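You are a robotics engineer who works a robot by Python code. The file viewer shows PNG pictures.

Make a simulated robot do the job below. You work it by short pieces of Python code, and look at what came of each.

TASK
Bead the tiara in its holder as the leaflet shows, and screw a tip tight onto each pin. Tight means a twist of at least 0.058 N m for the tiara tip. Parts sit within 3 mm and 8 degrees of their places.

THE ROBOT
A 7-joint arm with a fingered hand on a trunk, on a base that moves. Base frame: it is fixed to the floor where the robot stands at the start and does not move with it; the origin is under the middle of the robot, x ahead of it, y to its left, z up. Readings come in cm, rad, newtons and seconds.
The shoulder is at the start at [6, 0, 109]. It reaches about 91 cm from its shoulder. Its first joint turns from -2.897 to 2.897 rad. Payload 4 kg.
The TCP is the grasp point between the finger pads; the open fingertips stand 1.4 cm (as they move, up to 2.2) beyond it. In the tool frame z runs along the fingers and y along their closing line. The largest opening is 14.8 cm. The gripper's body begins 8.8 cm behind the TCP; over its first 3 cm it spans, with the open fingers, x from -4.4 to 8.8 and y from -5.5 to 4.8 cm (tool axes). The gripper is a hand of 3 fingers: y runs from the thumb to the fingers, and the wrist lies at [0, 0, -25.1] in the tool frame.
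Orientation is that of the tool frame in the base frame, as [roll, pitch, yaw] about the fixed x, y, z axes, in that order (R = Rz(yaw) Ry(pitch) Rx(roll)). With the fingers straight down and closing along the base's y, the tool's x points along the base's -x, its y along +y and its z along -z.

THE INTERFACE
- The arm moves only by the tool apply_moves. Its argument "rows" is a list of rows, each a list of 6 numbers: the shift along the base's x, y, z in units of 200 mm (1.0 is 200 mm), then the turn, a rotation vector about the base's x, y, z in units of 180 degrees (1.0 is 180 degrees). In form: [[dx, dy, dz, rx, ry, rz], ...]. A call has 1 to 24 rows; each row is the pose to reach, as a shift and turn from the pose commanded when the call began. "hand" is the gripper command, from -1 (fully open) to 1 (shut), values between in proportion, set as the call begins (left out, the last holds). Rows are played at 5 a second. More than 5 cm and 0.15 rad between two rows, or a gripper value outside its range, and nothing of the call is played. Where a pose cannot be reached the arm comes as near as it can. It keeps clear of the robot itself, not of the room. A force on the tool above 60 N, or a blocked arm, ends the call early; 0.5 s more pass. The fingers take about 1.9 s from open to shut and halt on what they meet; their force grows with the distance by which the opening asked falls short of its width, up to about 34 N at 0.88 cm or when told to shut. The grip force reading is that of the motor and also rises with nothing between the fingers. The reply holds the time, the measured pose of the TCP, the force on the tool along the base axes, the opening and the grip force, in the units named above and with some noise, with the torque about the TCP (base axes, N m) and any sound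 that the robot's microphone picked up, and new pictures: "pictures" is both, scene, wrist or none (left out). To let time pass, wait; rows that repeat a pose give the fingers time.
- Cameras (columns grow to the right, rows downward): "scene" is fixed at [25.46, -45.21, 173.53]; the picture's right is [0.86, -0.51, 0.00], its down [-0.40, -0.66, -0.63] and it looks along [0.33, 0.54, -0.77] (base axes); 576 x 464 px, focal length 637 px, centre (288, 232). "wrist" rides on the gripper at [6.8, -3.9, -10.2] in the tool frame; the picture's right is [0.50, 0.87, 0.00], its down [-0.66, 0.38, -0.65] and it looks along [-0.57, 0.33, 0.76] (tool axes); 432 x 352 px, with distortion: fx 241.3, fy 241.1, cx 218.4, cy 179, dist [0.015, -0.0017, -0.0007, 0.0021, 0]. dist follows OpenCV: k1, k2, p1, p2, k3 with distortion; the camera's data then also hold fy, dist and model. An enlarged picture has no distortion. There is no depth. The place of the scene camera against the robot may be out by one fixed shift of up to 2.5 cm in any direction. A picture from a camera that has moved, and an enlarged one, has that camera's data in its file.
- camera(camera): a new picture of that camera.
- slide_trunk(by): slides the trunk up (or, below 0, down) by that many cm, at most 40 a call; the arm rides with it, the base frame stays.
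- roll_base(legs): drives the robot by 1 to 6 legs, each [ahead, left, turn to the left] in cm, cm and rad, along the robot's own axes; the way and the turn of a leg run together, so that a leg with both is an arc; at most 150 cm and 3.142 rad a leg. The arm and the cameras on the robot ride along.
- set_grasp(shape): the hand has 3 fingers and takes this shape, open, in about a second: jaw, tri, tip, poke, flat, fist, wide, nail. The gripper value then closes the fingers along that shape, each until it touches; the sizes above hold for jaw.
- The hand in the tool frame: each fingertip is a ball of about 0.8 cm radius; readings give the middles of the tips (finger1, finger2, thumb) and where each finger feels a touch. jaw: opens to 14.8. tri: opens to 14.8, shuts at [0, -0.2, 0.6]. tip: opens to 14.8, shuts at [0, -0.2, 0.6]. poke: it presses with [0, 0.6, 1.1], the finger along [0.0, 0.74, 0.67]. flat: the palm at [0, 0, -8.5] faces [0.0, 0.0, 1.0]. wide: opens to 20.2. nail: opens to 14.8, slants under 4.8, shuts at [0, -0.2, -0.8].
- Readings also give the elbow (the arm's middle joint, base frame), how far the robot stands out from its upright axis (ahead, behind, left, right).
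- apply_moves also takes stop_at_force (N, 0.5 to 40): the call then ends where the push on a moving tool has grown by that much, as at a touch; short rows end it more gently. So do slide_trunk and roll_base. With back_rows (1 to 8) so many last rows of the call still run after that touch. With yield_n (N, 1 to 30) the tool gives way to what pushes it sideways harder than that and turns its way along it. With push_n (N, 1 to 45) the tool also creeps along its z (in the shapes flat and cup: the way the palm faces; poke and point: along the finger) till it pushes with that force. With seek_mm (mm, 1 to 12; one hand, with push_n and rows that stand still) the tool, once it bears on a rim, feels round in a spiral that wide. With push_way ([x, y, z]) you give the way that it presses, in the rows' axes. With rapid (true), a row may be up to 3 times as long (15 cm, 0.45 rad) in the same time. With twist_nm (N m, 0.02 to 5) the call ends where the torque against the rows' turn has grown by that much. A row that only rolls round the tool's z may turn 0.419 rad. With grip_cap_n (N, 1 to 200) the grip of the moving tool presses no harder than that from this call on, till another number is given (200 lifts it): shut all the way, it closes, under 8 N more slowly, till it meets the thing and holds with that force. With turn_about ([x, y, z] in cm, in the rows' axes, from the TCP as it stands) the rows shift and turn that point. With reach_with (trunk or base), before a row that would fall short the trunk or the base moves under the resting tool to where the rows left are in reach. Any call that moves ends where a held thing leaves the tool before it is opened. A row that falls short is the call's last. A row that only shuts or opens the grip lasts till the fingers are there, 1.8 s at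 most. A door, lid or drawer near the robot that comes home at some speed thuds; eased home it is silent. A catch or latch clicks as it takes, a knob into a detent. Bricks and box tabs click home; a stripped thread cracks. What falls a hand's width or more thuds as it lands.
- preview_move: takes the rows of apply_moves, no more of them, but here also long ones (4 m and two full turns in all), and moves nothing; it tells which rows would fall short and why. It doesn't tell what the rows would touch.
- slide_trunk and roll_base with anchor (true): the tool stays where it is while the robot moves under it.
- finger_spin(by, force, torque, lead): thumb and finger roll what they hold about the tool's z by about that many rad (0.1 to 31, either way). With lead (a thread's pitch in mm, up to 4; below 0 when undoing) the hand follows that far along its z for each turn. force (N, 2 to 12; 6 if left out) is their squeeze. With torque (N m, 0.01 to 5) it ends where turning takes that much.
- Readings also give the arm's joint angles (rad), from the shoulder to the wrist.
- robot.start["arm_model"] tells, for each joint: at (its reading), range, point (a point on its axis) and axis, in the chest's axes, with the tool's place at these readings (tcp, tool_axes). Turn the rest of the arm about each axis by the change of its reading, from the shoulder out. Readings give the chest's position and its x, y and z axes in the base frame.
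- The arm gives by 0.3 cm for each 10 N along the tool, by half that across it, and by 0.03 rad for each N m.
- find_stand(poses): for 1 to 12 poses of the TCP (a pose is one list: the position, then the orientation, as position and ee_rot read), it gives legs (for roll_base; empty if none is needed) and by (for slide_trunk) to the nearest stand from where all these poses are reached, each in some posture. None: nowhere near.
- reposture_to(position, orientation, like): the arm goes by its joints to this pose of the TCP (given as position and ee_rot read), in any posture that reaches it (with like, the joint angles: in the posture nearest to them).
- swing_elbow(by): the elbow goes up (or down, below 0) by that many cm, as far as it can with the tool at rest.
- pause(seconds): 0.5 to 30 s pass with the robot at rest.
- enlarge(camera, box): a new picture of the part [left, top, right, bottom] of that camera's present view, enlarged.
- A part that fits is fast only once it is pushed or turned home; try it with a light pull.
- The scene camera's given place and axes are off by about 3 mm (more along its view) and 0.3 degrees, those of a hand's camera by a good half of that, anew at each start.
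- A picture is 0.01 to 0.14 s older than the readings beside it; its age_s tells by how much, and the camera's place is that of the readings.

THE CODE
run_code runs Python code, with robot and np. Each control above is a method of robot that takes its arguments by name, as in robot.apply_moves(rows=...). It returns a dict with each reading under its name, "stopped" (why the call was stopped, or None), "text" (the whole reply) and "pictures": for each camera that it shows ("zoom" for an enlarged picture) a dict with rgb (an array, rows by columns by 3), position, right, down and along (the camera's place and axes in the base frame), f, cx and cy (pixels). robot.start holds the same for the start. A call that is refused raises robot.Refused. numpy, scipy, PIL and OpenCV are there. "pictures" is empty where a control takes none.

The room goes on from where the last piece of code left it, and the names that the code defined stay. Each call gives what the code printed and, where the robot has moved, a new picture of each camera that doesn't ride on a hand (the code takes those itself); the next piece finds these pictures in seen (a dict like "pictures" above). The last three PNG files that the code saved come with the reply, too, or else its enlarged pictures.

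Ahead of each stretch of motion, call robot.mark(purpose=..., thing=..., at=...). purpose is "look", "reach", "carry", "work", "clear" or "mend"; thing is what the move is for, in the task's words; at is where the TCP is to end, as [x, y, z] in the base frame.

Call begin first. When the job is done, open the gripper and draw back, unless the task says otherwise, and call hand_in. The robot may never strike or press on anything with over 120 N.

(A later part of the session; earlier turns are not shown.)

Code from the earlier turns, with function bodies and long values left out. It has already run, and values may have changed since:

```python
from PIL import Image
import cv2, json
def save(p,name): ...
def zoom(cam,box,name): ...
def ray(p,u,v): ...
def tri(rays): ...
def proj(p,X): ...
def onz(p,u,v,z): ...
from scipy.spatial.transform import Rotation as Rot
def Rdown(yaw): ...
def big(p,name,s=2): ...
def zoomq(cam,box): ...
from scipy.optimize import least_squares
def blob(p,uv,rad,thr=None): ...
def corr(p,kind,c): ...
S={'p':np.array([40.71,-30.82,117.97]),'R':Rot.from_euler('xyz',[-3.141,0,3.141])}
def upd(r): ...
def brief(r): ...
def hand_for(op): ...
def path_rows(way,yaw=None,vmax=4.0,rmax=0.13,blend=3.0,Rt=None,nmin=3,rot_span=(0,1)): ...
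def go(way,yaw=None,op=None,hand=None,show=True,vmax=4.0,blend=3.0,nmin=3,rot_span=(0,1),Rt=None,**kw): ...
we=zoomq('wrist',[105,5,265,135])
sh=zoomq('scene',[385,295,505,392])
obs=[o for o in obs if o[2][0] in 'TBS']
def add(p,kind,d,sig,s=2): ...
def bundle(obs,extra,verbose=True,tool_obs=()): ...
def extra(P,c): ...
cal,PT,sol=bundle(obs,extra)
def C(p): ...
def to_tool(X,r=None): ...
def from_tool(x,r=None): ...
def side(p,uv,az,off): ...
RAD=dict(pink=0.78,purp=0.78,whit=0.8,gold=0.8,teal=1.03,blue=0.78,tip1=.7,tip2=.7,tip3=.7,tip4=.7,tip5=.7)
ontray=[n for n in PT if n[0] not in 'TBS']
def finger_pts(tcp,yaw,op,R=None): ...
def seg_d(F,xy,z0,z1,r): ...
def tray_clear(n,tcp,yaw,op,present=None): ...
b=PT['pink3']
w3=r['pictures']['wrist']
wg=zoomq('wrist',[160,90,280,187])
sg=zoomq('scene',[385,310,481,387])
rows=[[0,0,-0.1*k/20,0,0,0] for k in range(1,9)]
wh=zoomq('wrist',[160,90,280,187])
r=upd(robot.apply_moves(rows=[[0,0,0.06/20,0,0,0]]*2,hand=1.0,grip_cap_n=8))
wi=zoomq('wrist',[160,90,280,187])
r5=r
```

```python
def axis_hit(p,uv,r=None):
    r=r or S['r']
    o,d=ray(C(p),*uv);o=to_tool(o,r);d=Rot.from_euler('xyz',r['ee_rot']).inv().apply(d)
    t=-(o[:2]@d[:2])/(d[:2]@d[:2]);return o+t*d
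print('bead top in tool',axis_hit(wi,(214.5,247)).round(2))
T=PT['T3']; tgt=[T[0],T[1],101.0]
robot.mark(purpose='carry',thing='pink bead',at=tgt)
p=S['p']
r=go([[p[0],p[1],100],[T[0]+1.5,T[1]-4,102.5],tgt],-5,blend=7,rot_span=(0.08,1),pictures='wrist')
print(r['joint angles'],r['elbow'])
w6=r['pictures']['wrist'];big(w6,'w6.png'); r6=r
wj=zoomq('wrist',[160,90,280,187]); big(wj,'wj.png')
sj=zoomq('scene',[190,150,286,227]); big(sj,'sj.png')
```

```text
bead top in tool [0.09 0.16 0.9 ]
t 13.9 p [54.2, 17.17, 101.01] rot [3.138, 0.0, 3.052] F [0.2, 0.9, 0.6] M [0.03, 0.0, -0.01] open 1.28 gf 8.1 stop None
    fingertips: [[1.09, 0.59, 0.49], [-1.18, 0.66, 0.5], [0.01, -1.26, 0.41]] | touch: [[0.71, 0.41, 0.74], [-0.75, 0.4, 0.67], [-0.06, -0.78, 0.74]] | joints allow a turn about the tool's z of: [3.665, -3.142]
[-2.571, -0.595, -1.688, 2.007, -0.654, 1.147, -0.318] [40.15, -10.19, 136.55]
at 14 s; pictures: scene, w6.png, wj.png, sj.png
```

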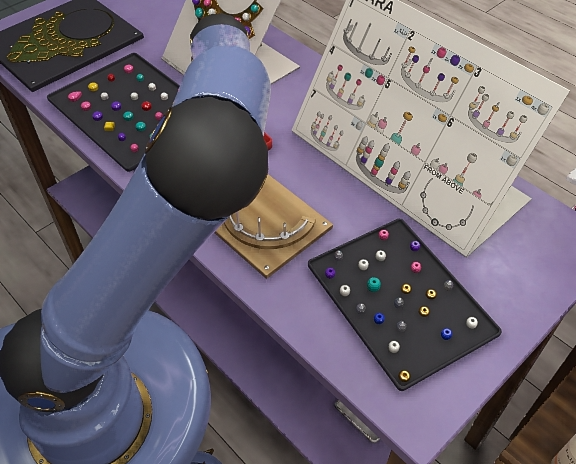

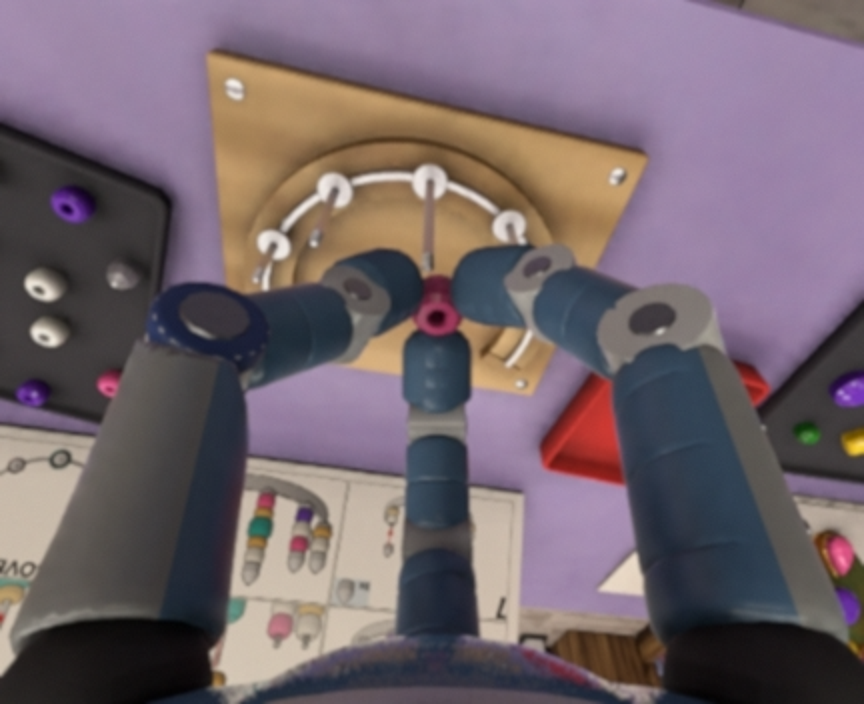

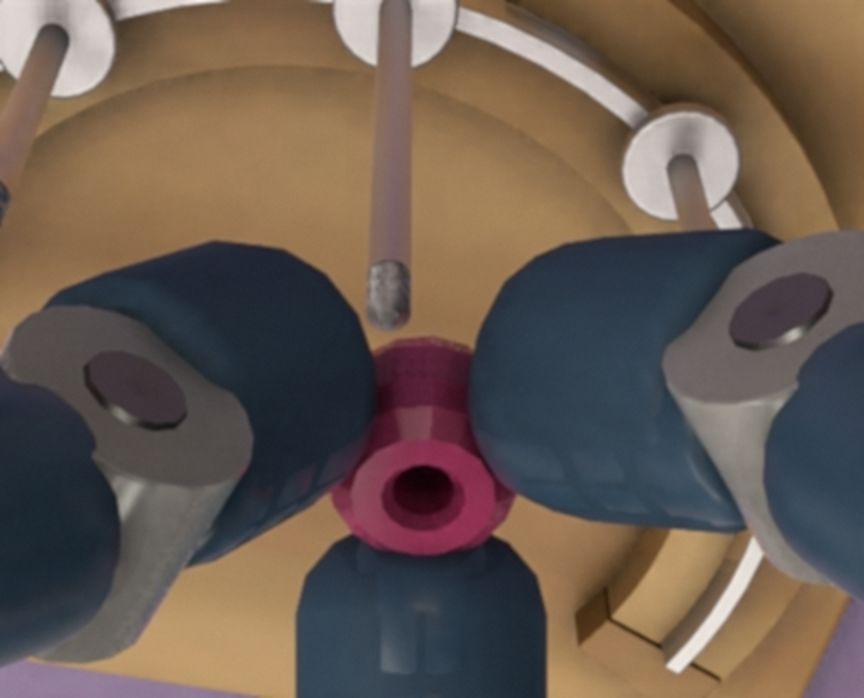

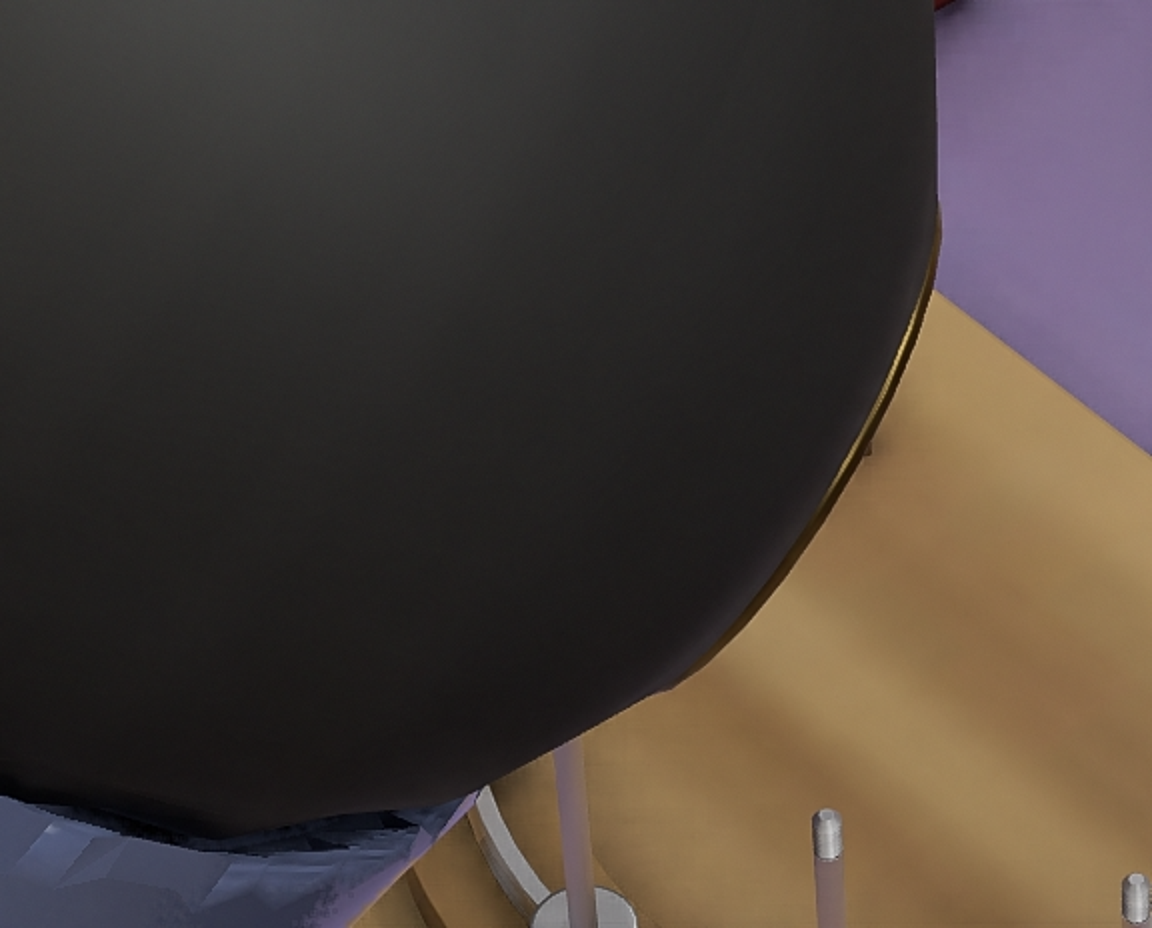

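```python
wk=zoomq('wrist',[105,35,245,148]); big(wk,'wk.png')
wl=zoomq('wrist',[0,85,140,198]); big(wl,'wl.png')
wm=zoomq('wrist',[200,75,350,197]); big(wm,'wm.png')
```

```text
at 14 s; pictures: wk.png, wl.png, wm.png
```

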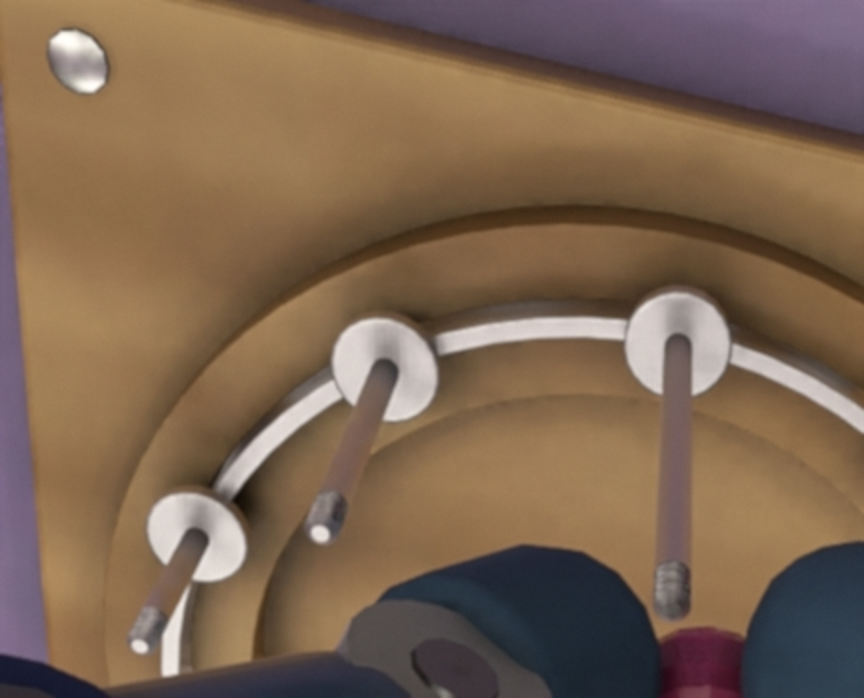

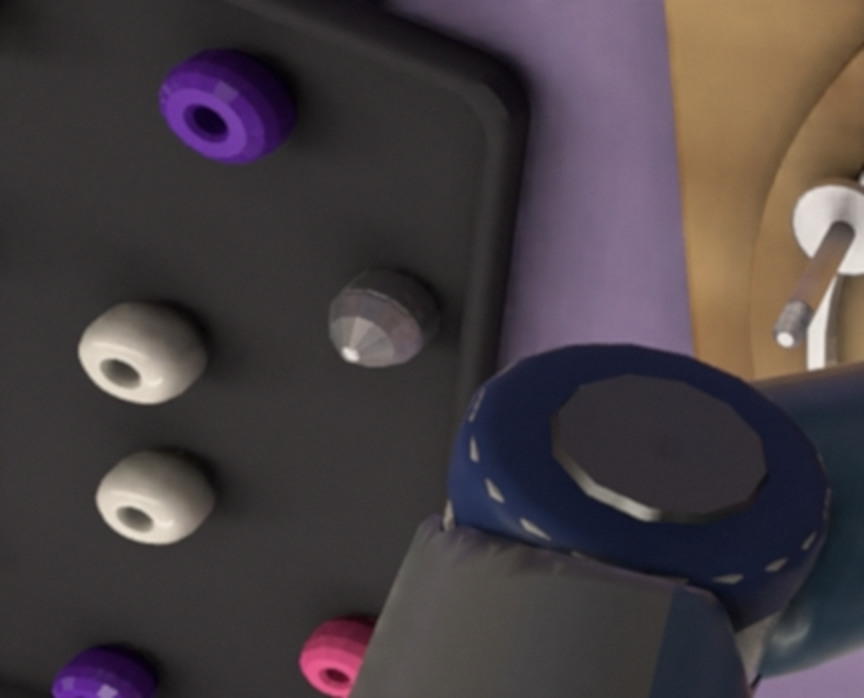

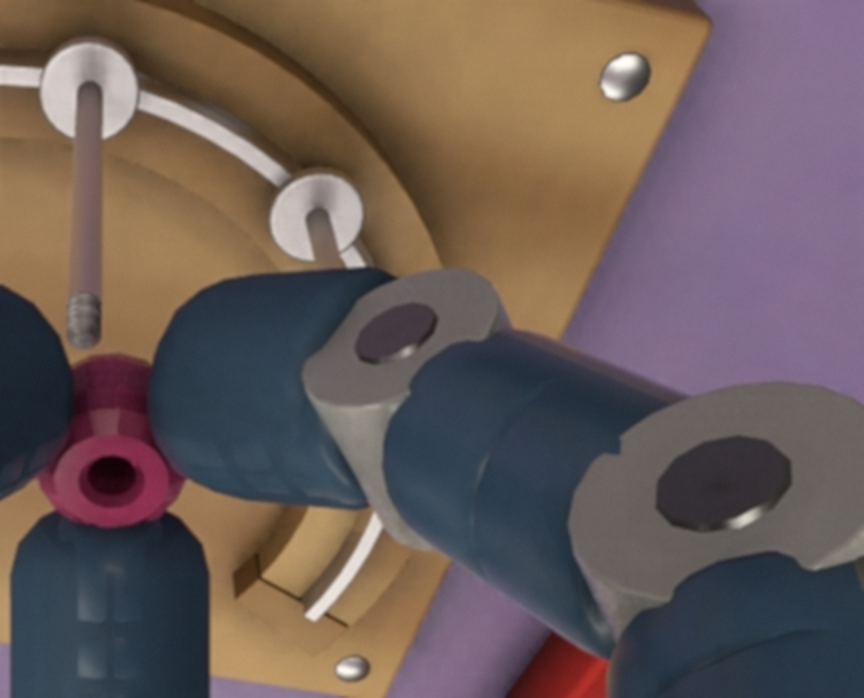

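```python
sa=zoomq('scene',[305,232,401,309]); big(sa,'sa.png')
sb=zoomq('scene',[368,215,464,292]); big(sb,'sb.png')
big(w3,'w3.png',3)
```

```text
at 14 s; pictures: sa.png, sb.png, w3.png
```

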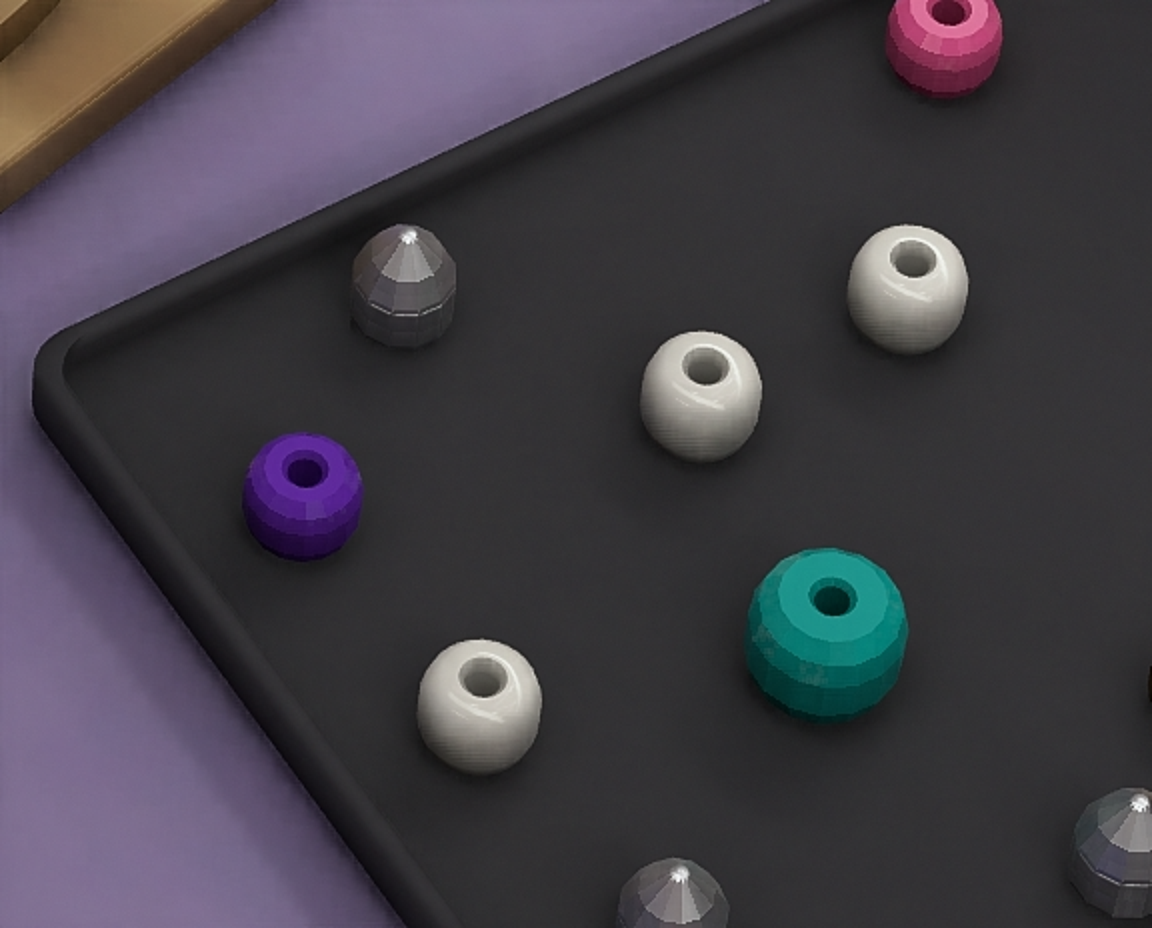

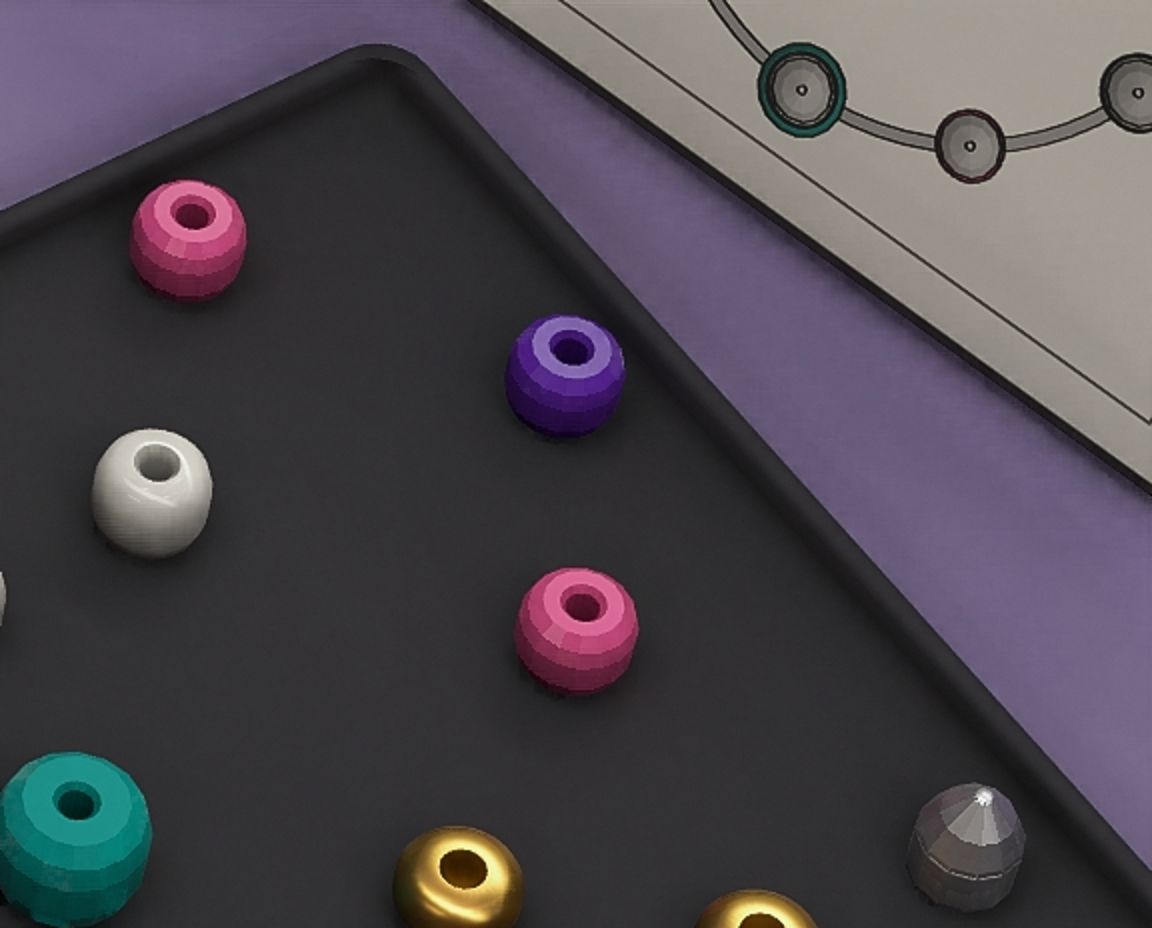

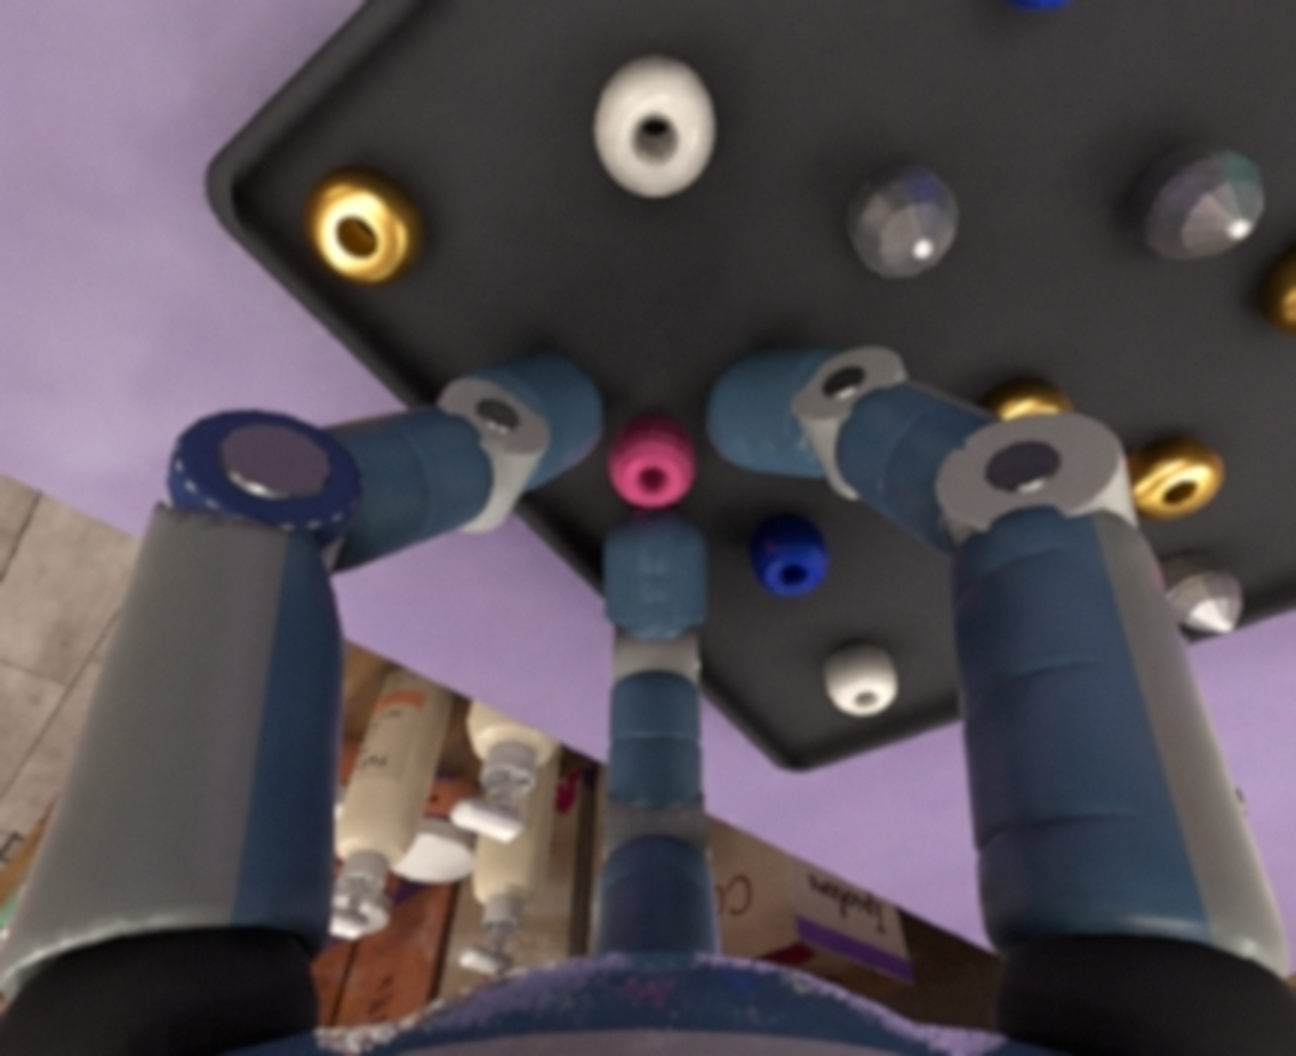

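```python
add(wk,'w',dict(S1=(78,61),B3=(678,345),B4=(385,369),B5=(197,536),T3=(672,607),T4=(321,533),T5=(141,645)),0.8)
add(wl,'w',dict(purple2=(207,120),white2=(120,373),white1=(134,519),tip1=(350,354),pink1=(335,675),T5=(786,339)),0.8)
add(wm,'w',dict(B3=(89,92),B2=(317,218),S2=(625,77),T3=(83,337)),0.8)
add(sa,'s',dict(tip1=(408,236),purple2=(305,470),white2=(706,366),white1=(913,258),white3=(483,677),teal=(833,598),tip4=(680,874),tip3=(1140,802)),0.6)
add(sb,'s',dict(pink1=(193,214),purple1=(572,348),white1=(157,462),pink2=(582,605),teal=(77,802),gold1=(463,869),tip2=(984,796)),0.6)
add(wg,'w',dict(pink3=(414,503)),0.8)
def undist(p,uv):
    K=np.array([[p['f'],0,p['cx']],[0,p['fy'],p['cy']],[0,0,1.]])
    return cv2.undistortPoints(np.array([[uv]],float),K,np.array(p['dist']),P=K)[0,0]
for n,uv in dict(gold4=(357,237),white5=(655,139),tip5=(923,248),tip3=(1239,229),pink3=(652,479),blue2=(793,574),white4=(866,697),gold2=(1180,490)).items():
    obs.append((w3,'w',n,undist(w3,np.array(uv)/3),0.7))
import inspect
src_sg=None
def bundle(obs,extra,verbose=True,sgt=0.06,sgr=0.12):
    names=sorted({o[2] for o in obs})
    X0=[]
    for n in names:
        rs=[ray(o[0],*o[3]) for o in obs if o[2]==n]
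        if n in PT: X0.append(PT[n])
        elif len(rs)>1: X0.append(tri(rs)[0])
        else: o,d=rs[0]; X0.append(o+d*(92-o[2])/d[2])
    pics={id(o[0]):(o[0],o[1]) for o in obs}
    stations=[]
    def sidx(p):
        for i,s in enumerate(stations):
            if np.linalg.norm(s-p['position'])<0.12: return i
        stations.append(np.array(p['position']));return len(stations)-1
    si={k:sidx(p) for k,(p,kd) in pics.items() if kd=='w'}
    ns=len(stations); sg=np.array([[0.2,0.2,sgt,sgr,sgr,sgr] if s[0]<20 else [sgt]*3+[sgr]*3 for s in stations])
    def res(x):
        c=x[:12];N=x[12:12+6*ns].reshape(-1,6);P=dict(zip(names,x[12+6*ns:].reshape(-1,3)))
        q={}
        for k,(p,kd) in pics.items():
            q[k]=corr(p,kd,c)
            if kd=='w':
                n=N[si[k]];Rn=Rot.from_rotvec(np.radians(n[3:])).as_matrix()
                q[k]['position']=q[k]['position']+n[:3]
                for a in('right','down','along'): q[k][a]=Rn@q[k][a]
        r=[(proj(q[id(o[0])],P[o[2]])-o[3])/o[4] for o in obs]
        r+=[c[0:3]/1.5,c[3:6]/0.3,c[6:9]/0.18,c[9:12]/0.18,(N/sg).ravel()]
        r+=[np.array(extra(P,c))]
        return np.concatenate(r)
    s=least_squares(res,np.r_[cal,np.zeros(6*ns),np.ravel(X0)],loss='soft_l1',f_scale=2)
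    cov=np.linalg.inv(s.jac.T@s.jac); sd=np.sqrt(np.diag(cov))
    s.N=s.x[12:12+6*ns].reshape(-1,6); s.stations=stations
    if verbose: print('cal',s.x[:12].round(2),'\nsd',sd[:12].round(2),'rms',np.sqrt(np.mean(s.fun**2)).round(2),'\nstations\n',s.N.round(2))
    s.sd=dict(zip(names,sd[12+6*ns:].reshape(-1,3)))
    return s.x[:12],dict(zip(names,s.x[12+6*ns:].reshape(-1,3))),s
np.set_printoptions(suppress=True,linewidth=160)
cal,PT,sol=bundle(obs,extra)
for n in PT: print(n,PT[n].round(2),sol.sd[n].round(2))
print('bead top in tool',axis_hit(wi,(214.5,247),r5).round(2),axis_hit(wj,(212,248.5),r6).round(2))
print('pin in tool',to_tool(PT['T3']).round(2),to_tool(PT['B3']).round(2))
print('pink3 before grasp in tool',to_tool(PT['pink3'],r5).round(2))
```

```text
cal [ 1.09  0.16 -1.28 -0.18  0.06 -0.06 -0.02  0.07  0.03 -0.06 -0.02 -0.01] 
sd [0.2  0.21 0.26 0.14 0.12 0.11 0.08 0.13 0.14 0.09 0.1  0.1 ] rms 0.39 
stations
 [[-0.01  0.01 -0.02 -0.03 -0.02 -0.04]
 [ 0.05 -0.04 -0.   -0.01 -0.02 -0.03]
 [-0.04  0.05  0.06  0.    0.    0.05]
 [-0.01  0.    0.03  0.03  0.02  0.04]
 [ 0.06 -0.07 -0.07 -0.   -0.02 -0.02]]
B1 [57.11 24.23 90.84] [0.11 0.11 0.19]
B2 [54.57 21.02 90.83] [0.1  0.11 0.2 ]
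B3 [54.26 16.92 90.83] [0.1  0.1  0.19]
B4 [56.29 13.36 90.84] [0.09 0.09 0.19]
B5 [59.96 11.55 90.83] [0.09 0.09 0.19]
S1 [54.73  8.41 89.23] [0.09 0.09 0.2 ]
S2 [51.02 24.8  89.23] [0.11 0.12 0.2 ]
S3 [67.76 11.34 89.23] [0.11 0.11 0.2 ]
T1 [57.12 24.22 93.89] [0.11 0.11 0.19]
T2 [54.58 21.02 95.59] [0.1  0.11 0.19]
T3 [54.26 16.91 97.93] [0.1  0.1  0.19]
T4 [56.31 13.36 95.58] [0.09 0.09 0.19]
T5 [59.96 11.56 93.89] [0.09 0.09 0.19]
blue1 [64.69 -8.52 89.59] [0.12 0.12 0.25]
blue2 [ 71.72 -15.85  89.63] [0.09 0.08 0.2 ]
gold1 [71.65 -6.21 89.26] [0.08 0.09 0.19]
gold2 [74.38 -9.   89.26] [0.08 0.09 0.19]
gold3 [ 71.46 -10.94  89.26] [0.08 0.08 0.19]
gold4 [ 62.23 -18.01  89.27] [0.07 0.07 0.19]
pink1 [74.96  4.31 89.63] [0.09 0.1  0.19]
pink2 [75.43 -3.81 89.63] [0.09 0.09 0.19]
pink3 [ 68.13 -16.83  89.63] [0.07 0.07 0.19]
purple1 [78.01 -0.28 89.64] [0.1  0.1  0.19]
purple2 [62.94  2.32 89.64] [0.08 0.09 0.19]
teal [67.48 -3.23 90.18] [0.1  0.11 0.23]
tip1 [66.07  4.59 90.12] [0.08 0.09 0.19]
tip2 [77.71 -9.19 90.12] [0.09 0.09 0.19]
tip3 [69.01 -7.78 90.12] [0.08 0.08 0.19]
tip4 [63.35 -5.65 90.12] [0.07 0.08 0.19]
tip5 [ 66.8  -11.32  90.12] [0.07 0.08 0.19]
white1 [71.89  0.97 89.78] [0.08 0.09 0.19]
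white2 [68.43  0.93 89.77] [0.08 0.09 0.19]
white3 [63.05 -1.7  89.78] [0.08 0.08 0.19]
white4 [ 76.17 -16.34  89.77] [0.09 0.08 0.19]
white5 [ 63.62 -13.6   89.78] [0.07 0.07 0.19]
bead top in tool [0.06 0.11 0.67] [0.01 0.02 0.5 ]
pin in tool [-0.09 -0.26  3.08] [-0.08 -0.28 10.18]
pink3 before grasp in tool [ 0.1  -0.17  0.37]
at 14 s; pictures: none, as the robot has not moved
```

```python
def on_toolz(p,uv,zt,r=None):
    r=r or S['r']
    o,d=ray(C(p),*uv);o=to_tool(o,r);d=Rot.from_euler('xyz',r['ee_rot']).inv().apply(d)
    return o+d*(zt-o[2])/d[2]
bt=on_toolz(wj,(212,248.5),0.40); print('bead tool',bt.round(2))
bw=from_tool(bt); pw=onz(C(wj),194.5,159,PT['T3'][2]); pw2=onz(C(wk),339,172.5,PT['B3'][2])
print(bw.round(2),pw.round(2),pw2.round(2))
d=(pw+pw2)[:2]/2-bw[:2]; print('shift',d.round(2))
p=S['p'].copy()
robot.mark(purpose='carry',thing='pink bead',at=[p[0]+d[0],p[1]+d[1],92.7])
r=go([[p[0]+d[0],p[1]+d[1],100.25]],nmin=2)
wn=zoomq('wrist',[180,110,260,175]); big(wn,'wn.png')
```

```text
bead tool [ 0.07 -0.02  0.4 ]
[ 54.13  17.16 100.61] [54.28 16.91 97.93] [54.27 16.89 90.83]
shift [ 0.15 -0.26]
t 14.5 p [54.41, 16.87, 100.13] rot [3.137, -0.002, 3.052] F [0.3, 0.3, 0.0] M [0.01, 0.01, 0.04] open 1.28 gf 7.8 stop None
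    fingertips: [[1.09, 0.59, 0.49], [-1.18, 0.66, 0.5], [0.01, -1.26, 0.41]] | touch: [[0.68, 0.4, 0.73], [-0.75, 0.44, 0.71], [-0.07, -0.81, 0.71]] | joints allow a turn about the tool's z of: [3.665, -3.142]
at 15 s; pictures: scene, wn.png
```

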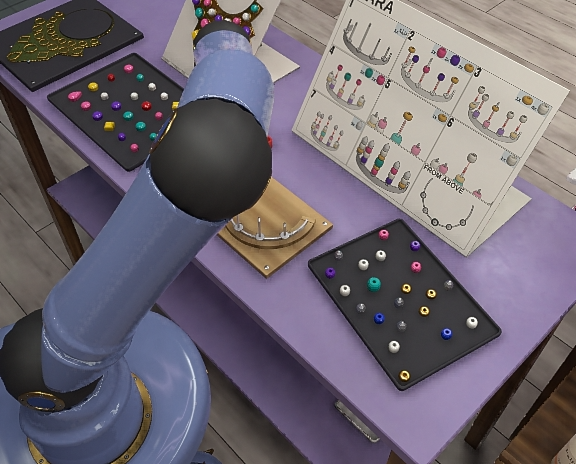

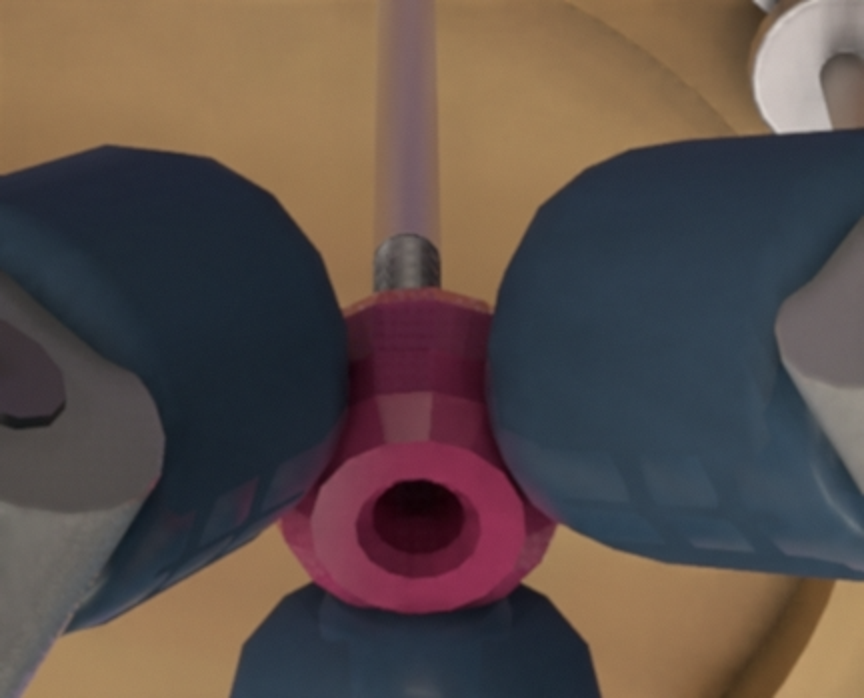

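```python
def line(delta,step=0.4,rot=None,**kw):
    delta=np.array(delta,float);n=max(1,int(np.ceil(np.linalg.norm(delta)/step)))
    return [list(delta*k/n/20)+[0,0,0] for k in range(1,n+1)]
def play(rows,show=True,**kw):
    r=upd(robot.apply_moves(rows=[[float(x) for x in w] for w in rows],**kw))
    if show: brief(r)
    return r
dl=-0.05*wn['right']; dl[2]=0
rows=[list((dl+[0,0,-z])/20)+[0,0,0] for z in (0.25,0.5,0.75,1.0,1.3,1.7,2.1)]
r=play(rows,stop_at_force=3.0)
wn=zoomq('wrist',[180,110,260,175]); big(wn,'wn.png')
```

```text
t 16.3 p [54.34, 16.95, 97.99] rot [3.137, -0.002, 3.052] F [0.5, 0.8, 0.5] M [-0.04, -0.01, -0.01] open 1.28 gf 8.1 stop None
    fingertips: [[1.09, 0.59, 0.49], [-1.2, 0.67, 0.53], [0.01, -1.26, 0.41]] | touch: [[0.66, 0.35, 0.68], [-0.72, 0.46, 0.71], [-0.13, -0.84, 0.75]] | joints allow a turn about the tool's z of: [3.491, -3.142]
at 16 s; pictures: scene, wn.png
```

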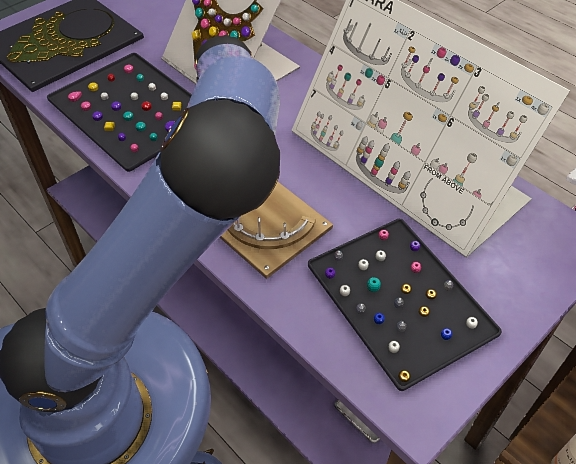

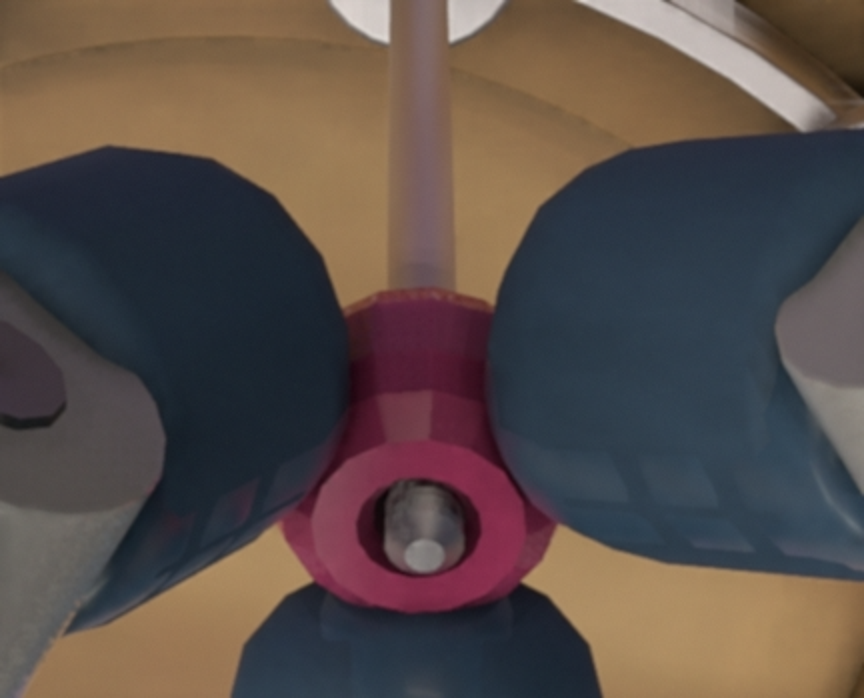

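```python
H=dict(pink=1.35,purp=1.35,whit=1.5,gold=1.0,teal=1.9)
stack={i:[] for i in range(1,6)}
def stack_top(i): return PT[f'B{i}'][2]+sum(H[n[:4]] for n in stack[i])
tipped=set()
def pin_clear(i,tcp,yaw,op):
    F=finger_pts(np.array(tcp),yaw,op);c=9
    for j in range(1,6):
        if j==i: continue
        T=PT[f'T{j}']
        c=min(c,seg_d(F,T[:2],90,T[2]-0.1,0.2))
        rr=1.05 if 'teal' in stack[j] else 0.82
        c=min(c,seg_d(F,T[:2],90,stack_top(j)-0.3 if j not in tipped else stack_top(j)+1.3,rr))
    return c
print(pin_clear(3,[54.3,16.9,92.6],-5,2.2))
r=play(line([0,0,92.62-S['p'][2]],0.5),stop_at_force=4.0)
wn=zoomq('wrist',[160,90,280,187]); big(wn,'wn.png')
```

```text
1.0478398526696258
t 19.0 p [54.27, 16.75, 92.67] rot [3.137, -0.002, 3.052] F [-0.5, 0.2, 0.0] M [0.02, 0.0, 0.02] open 1.27 gf 8.2 stop None
    fingertips: [[1.02, 0.57, 0.53], [-1.2, 0.67, 0.53], [0.01, -1.26, 0.41]] | touch: [[0.71, 0.35, 0.69], [-0.72, 0.44, 0.67], [-0.05, -0.81, 0.65]] | joints allow a turn about the tool's z of: [3.316, -3.142]
at 19 s; pictures: scene, wn.png
```

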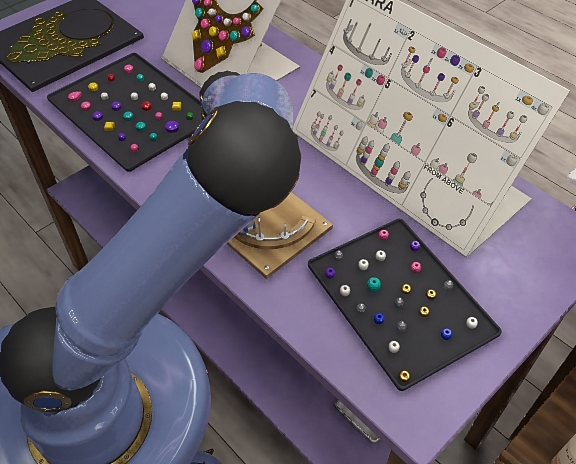

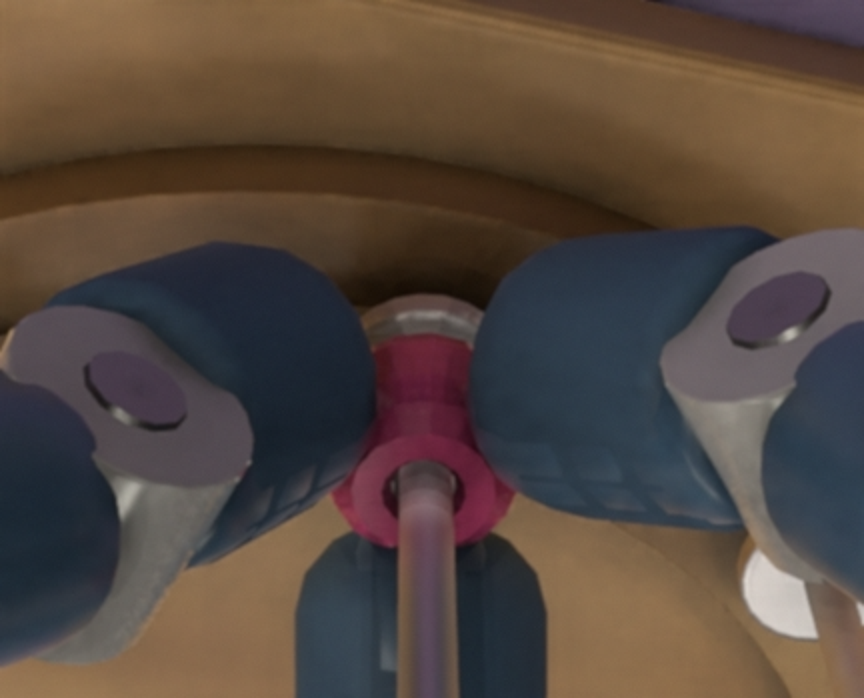

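```python
def line_plane(p,uvs,s=2):
    rs=[ray(C(p),u/s,v/s) for u,v in uvs]
    return rs
def show_edge(name,p,uvs,k,s=2):
    for o,d in line_plane(p,uvs,s):
        X=o+d*(88.5-o[2])/d[2]; print(name,X.round(2),'slope per cm up',round(d[k]/d[2],3))
show_edge('left rim, scene (top-outer)',sa,[(400,174),(700,33)],1)
show_edge('left rim, wrist (bottom-outer)',wl,[(524,170),(500,350)],1)
show_edge('left rim, wrist (top highlight)',wl,[(497,170),(473,350)],1)
show_edge('right rim, scene (bottom-outer)',sh,[(400,793),(900,522)],1)
show_edge('right rim, scene (top inner)',sh,[(400,748),(900,476)],1)
show_edge('right rim, wrist (top-outer)',we,[(50,527),(200,610)],1)
show_edge('right rim, wrist (top-outer)',wg,[(100,603),(180,680)],1)
show_edge('near rim, scene (bottom-outer)',sa,[(100,511),(350,853)],0)
show_edge('near rim, scene (top inner)',sa,[(130,481),(380,824)],0)
show_edge('near rim, wrist (top-outer)',we,[(70,55),(20,205)],0)
show_edge('far rim, scene (top-outer)',sb,[(600,258),(1000,700)],0)
im=np.asarray(sg['rgb']).astype(float)[330:464,0:220]; Image.fromarray(np.clip((im-15)*4,0,255).astype(np.uint8)).resize((880,536),Image.BICUBIC).save('a.png')
im=np.asarray(sb['rgb']).astype(float)[0:250,50:400]; Image.fromarray(np.clip((im-15)*4,0,255).astype(np.uint8)).resize((1050,750),Image.BICUBIC).save('b.png')
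im=np.asarray(wl['rgb']).astype(float)[0:220,80:300]; Image.fromarray(np.clip((im-15)*3,0,255).astype(np.uint8)).resize((880,880),Image.BICUBIC).save('c.png')
```

```text
left rim, scene (top-outer) [67.34  6.52 88.5 ] slope per cm up -0.616
left rim, scene (top-outer) [72.37  6.45 88.5 ] slope per cm up -0.615
left rim, wrist (bottom-outer) [62.54  6.34 88.5 ] slope per cm up 0.33
left rim, wrist (bottom-outer) [66.33  6.27 88.5 ] slope per cm up 0.333
left rim, wrist (top highlight) [62.72  5.94 88.5 ] slope per cm up 0.347
left rim, wrist (top highlight) [66.53  5.84 88.5 ] slope per cm up 0.352
right rim, scene (bottom-outer) [ 64.92 -19.77  88.5 ] slope per cm up -0.302
right rim, scene (bottom-outer) [ 74.4  -20.16  88.5 ] slope per cm up -0.297
right rim, scene (top inner) [ 65.38 -19.2   88.5 ] slope per cm up -0.309
right rim, scene (top inner) [ 74.94 -19.55  88.5 ] slope per cm up -0.304
right rim, wrist (top-outer) [ 61.78 -20.06  88.5 ] slope per cm up 0.615
right rim, wrist (top-outer) [ 63.86 -20.11  88.5 ] slope per cm up 0.618
right rim, wrist (top-outer) [ 68.08 -20.16  88.5 ] slope per cm up 0.665
right rim, wrist (top-outer) [ 69.18 -20.18  88.5 ] slope per cm up 0.666
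near rim, scene (bottom-outer) [60.71  3.82 88.5 ] slope per cm up -0.408
near rim, scene (bottom-outer) [60.59 -2.42 88.5 ] slope per cm up -0.406
near rim, scene (top inner) [61.32  4.03 88.5 ] slope per cm up -0.415
near rim, scene (top inner) [61.17 -2.25 88.5 ] slope per cm up -0.413
near rim, wrist (top-outer) [ 60.37 -14.86  88.5 ] slope per cm up 0.228
near rim, wrist (top-outer) [ 60.35 -16.54  88.5 ] slope per cm up 0.229
far rim, scene (top-outer) [80.07  1.41 88.5 ] slope per cm up -0.639
far rim, scene (top-outer) [79.93 -7.38 88.5 ] slope per cm up -0.637
at 19 s; pictures: a.png, b.png, c.png
```

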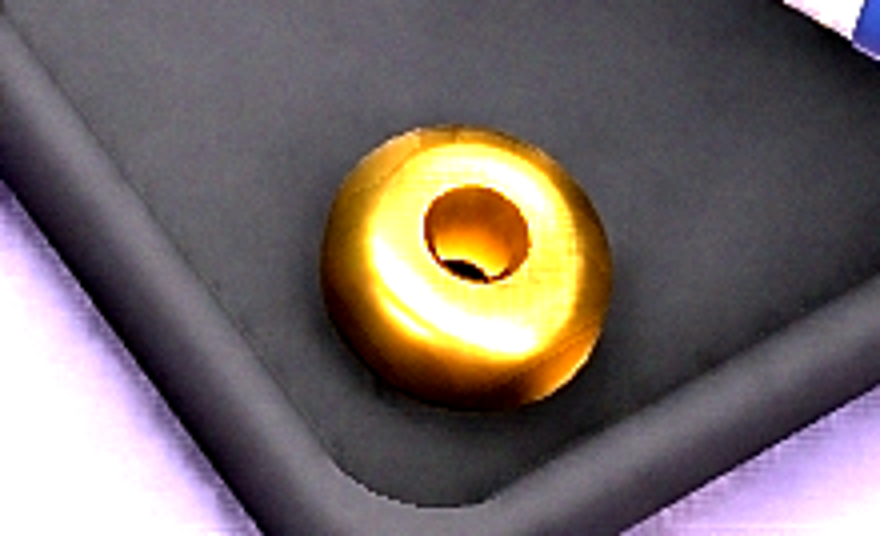

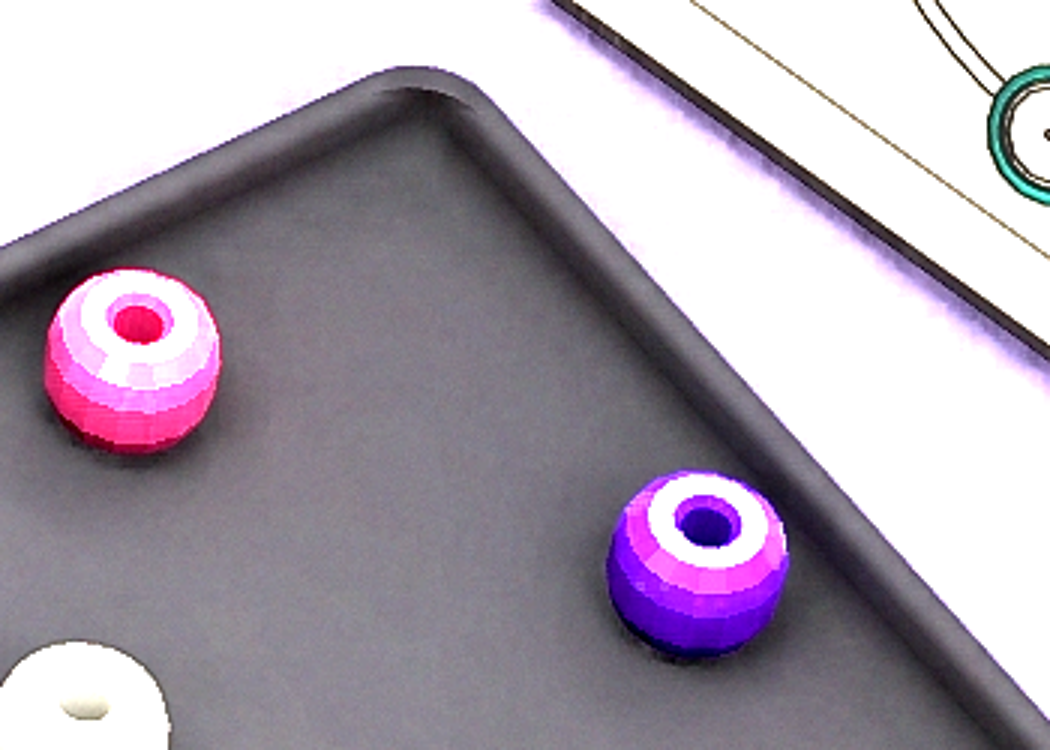

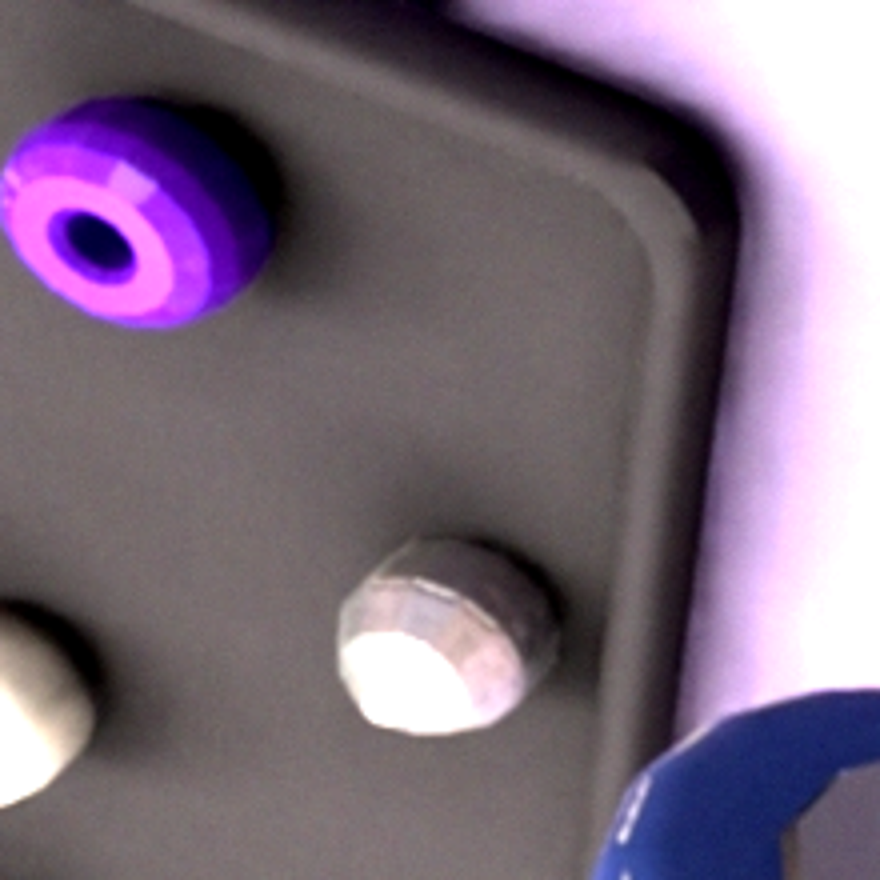

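```python
FLOOR=88.3
def rim_d(F):
    x,y=F[:,0],F[:,1]
    return np.stack([abs(x-(60.94+0.018*(y-2))),abs(x-(79.62+0.018*y)),abs(y-(-19.5-0.02*(x-65))),abs(y-(6.08-0.018*(x-67)))]).min(0)
def tray_clear(n,tcp,yaw,op,present=None):
    F=finger_pts(np.array(tcp),yaw,op); F[:,3]=np.maximum(F[:,3],0.9); cb=9
    for m in (present or ontray):
        if m==n: continue
        r=RAD[m[:4]];zt=max(PT[m][2]-r*0.8,FLOOR+0.4)
        cb=min(cb,seg_d(F,PT[m][:2],FLOOR,zt,r))
    cr=(np.hypot(rim_d(F),np.maximum(0,F[:,2]-88.81))-0.16-F[:,3]).min()
    return cb,cr
def table(n,op=2.25,z=89.98,off=(0,0),ys=np.arange(-120,31,10)):
    print(n,' '.join('%d:%.1f/%.1f'%(y,*tray_clear(n,[PT[n][0]+off[0],PT[n][1]+off[1],z],y,op)) for y in ys))
ZBOX=[178,104,262,172]
def wz(name='z.png',box=ZBOX,marks=()):
    p=zoomq('wrist',box); S['z']=p
    im=cv2.resize(np.asarray(p['rgb']).astype(np.uint8),None,fx=2,fy=2,interpolation=cv2.INTER_CUBIC)
    for X in marks:
        u,v=proj(C(p),X)*2; print('  predicted px',round(u),round(v))
        for dx,dy in((1,0),(-1,0),(0,1),(0,-1)): cv2.line(im,(int(u+dx*6),int(v+dy*6)),(int(u+dx*14),int(v+dy*14)),(0,255,0),1)
    Image.fromarray(im).save(name); return p
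def release(i,n,op=2.3):
    p=S['p'];top=max(PT[f'T{i}'][2]+2.3,p[2]+1.5)
    robot.mark(purpose='clear',thing=LABEL(n),at=[p[0],p[1],top])
    rows=[[0]*6]+path_rows([[p[0],p[1],top]],vmax=2.5)
    r=play(rows,hand=hand_for(op))
    stack[i].append(n); 
    return r
def LABEL(n): return 'tiara tip' if n.startswith('tip') else n.rstrip('12345')+' bead'
def reach(n,yaw,off=(0,0),z=91.6,op=2.3,zc=101.5):
    b=PT[n];p=S['p'];tgt=[b[0]+off[0],b[1]+off[1],z]
    robot.mark(purpose='reach',thing=LABEL(n),at=[tgt[0],tgt[1],90.0])
    u=np.array(tgt[:2])-p[:2];u/=np.linalg.norm(u)
    way=[]
    if p[2]<zc-1.5: way.append([p[0],p[1],zc])
    mid=p[:2]+u*min(7,0.5*np.linalg.norm(np.array(tgt[:2])-p[:2]))
    way+= [[mid[0],mid[1],zc],[tgt[0],tgt[1],max(z+4.5,96)],tgt]
    check_path(way,yaw,op)
    return go(way,yaw,op=op,blend=5,rot_span=(0.0,0.9))
def check_path(way,yaw,op,blend=5,rot_span=(0,0.9),held=False,skip=None):
    rows=np.array(path_rows(way,yaw,blend=blend,rot_span=rot_span));rows=np.vstack([np.zeros(6),rows]);c=9
    for a,b in zip(rows[:-1],rows[1:]):
        for t in (0.25,0.5,0.75,1):
            w=a+(b-a)*t;P=S['p']+20*w[:3];R=Rot.from_rotvec(w[3:]*np.pi)*S['R']
            F=finger_pts(P,0,op,R)
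            if held: F=np.vstack([F,[P[0],P[1],P[2]-1.0,0.9]])
            for j in range(1,6):
                T=PT[f'T{j}']
                c=min(c,seg_d(F,T[:2],90,T[2]-0.1 if j not in tipped else T[2]+0.7,0.2 if j not in tipped else 0.7))
    print('rows',len(rows)-1,'least pin clearance',round(c,2))
    assert c>0.25
ontray.remove('pink3')
table('purple2')
release(3,'pink3'); wz('z1.png',[160,70,280,167])
reach('purple2',-30); wz('z2.png',marks=[PT['purple2']])
```

```text
purple2 -120:-0.3/-0.4 -110:-0.3/-0.5 -100:-0.1/-0.5 -90:0.3/-0.5 -80:0.7/-0.5 -70:1.1/-0.5 -60:1.4/-0.4 -50:1.2/-0.3 -40:1.1/-0.1 -30:0.8/0.1 -20:0.3/-0.1 -10:-0.0/-0.3 0:-0.3/-0.4 10:-0.3/-0.5 20:-0.1/-0.5 30:0.3/-0.5
t 21.2 p [54.17, 16.77, 100.24] rot [3.135, 0.001, 3.054] F [-0.3, 0.4, 0.8] M [0.01, 0.0, -0.03] open 2.33 gf 0.0 stop None
    fingertips: [[1.68, 0.92, 0.63], [-1.74, 0.86, 0.6], [-0.03, -1.85, 0.57]] | joints allow a turn about the tool's z of: [3.665, -3.142]
rows 8 least pin clearance 1.26
t 23.2 p [63.02, 2.22, 91.67] rot [-3.138, -0.003, 2.618] F [-0.4, -0.5, 0.0] M [-0.01, 0.01, 0.0] open 2.33 gf 0.0 stop None
    fingertips: [[1.68, 0.92, 0.63], [-1.74, 0.86, 0.6], [-0.03, -1.85, 0.57]] | joints allow a turn about the tool's z of: [3.491, -2.967]
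  predicted px 408 383
at 23 s; pictures: scene, z1.png, z2.png
```

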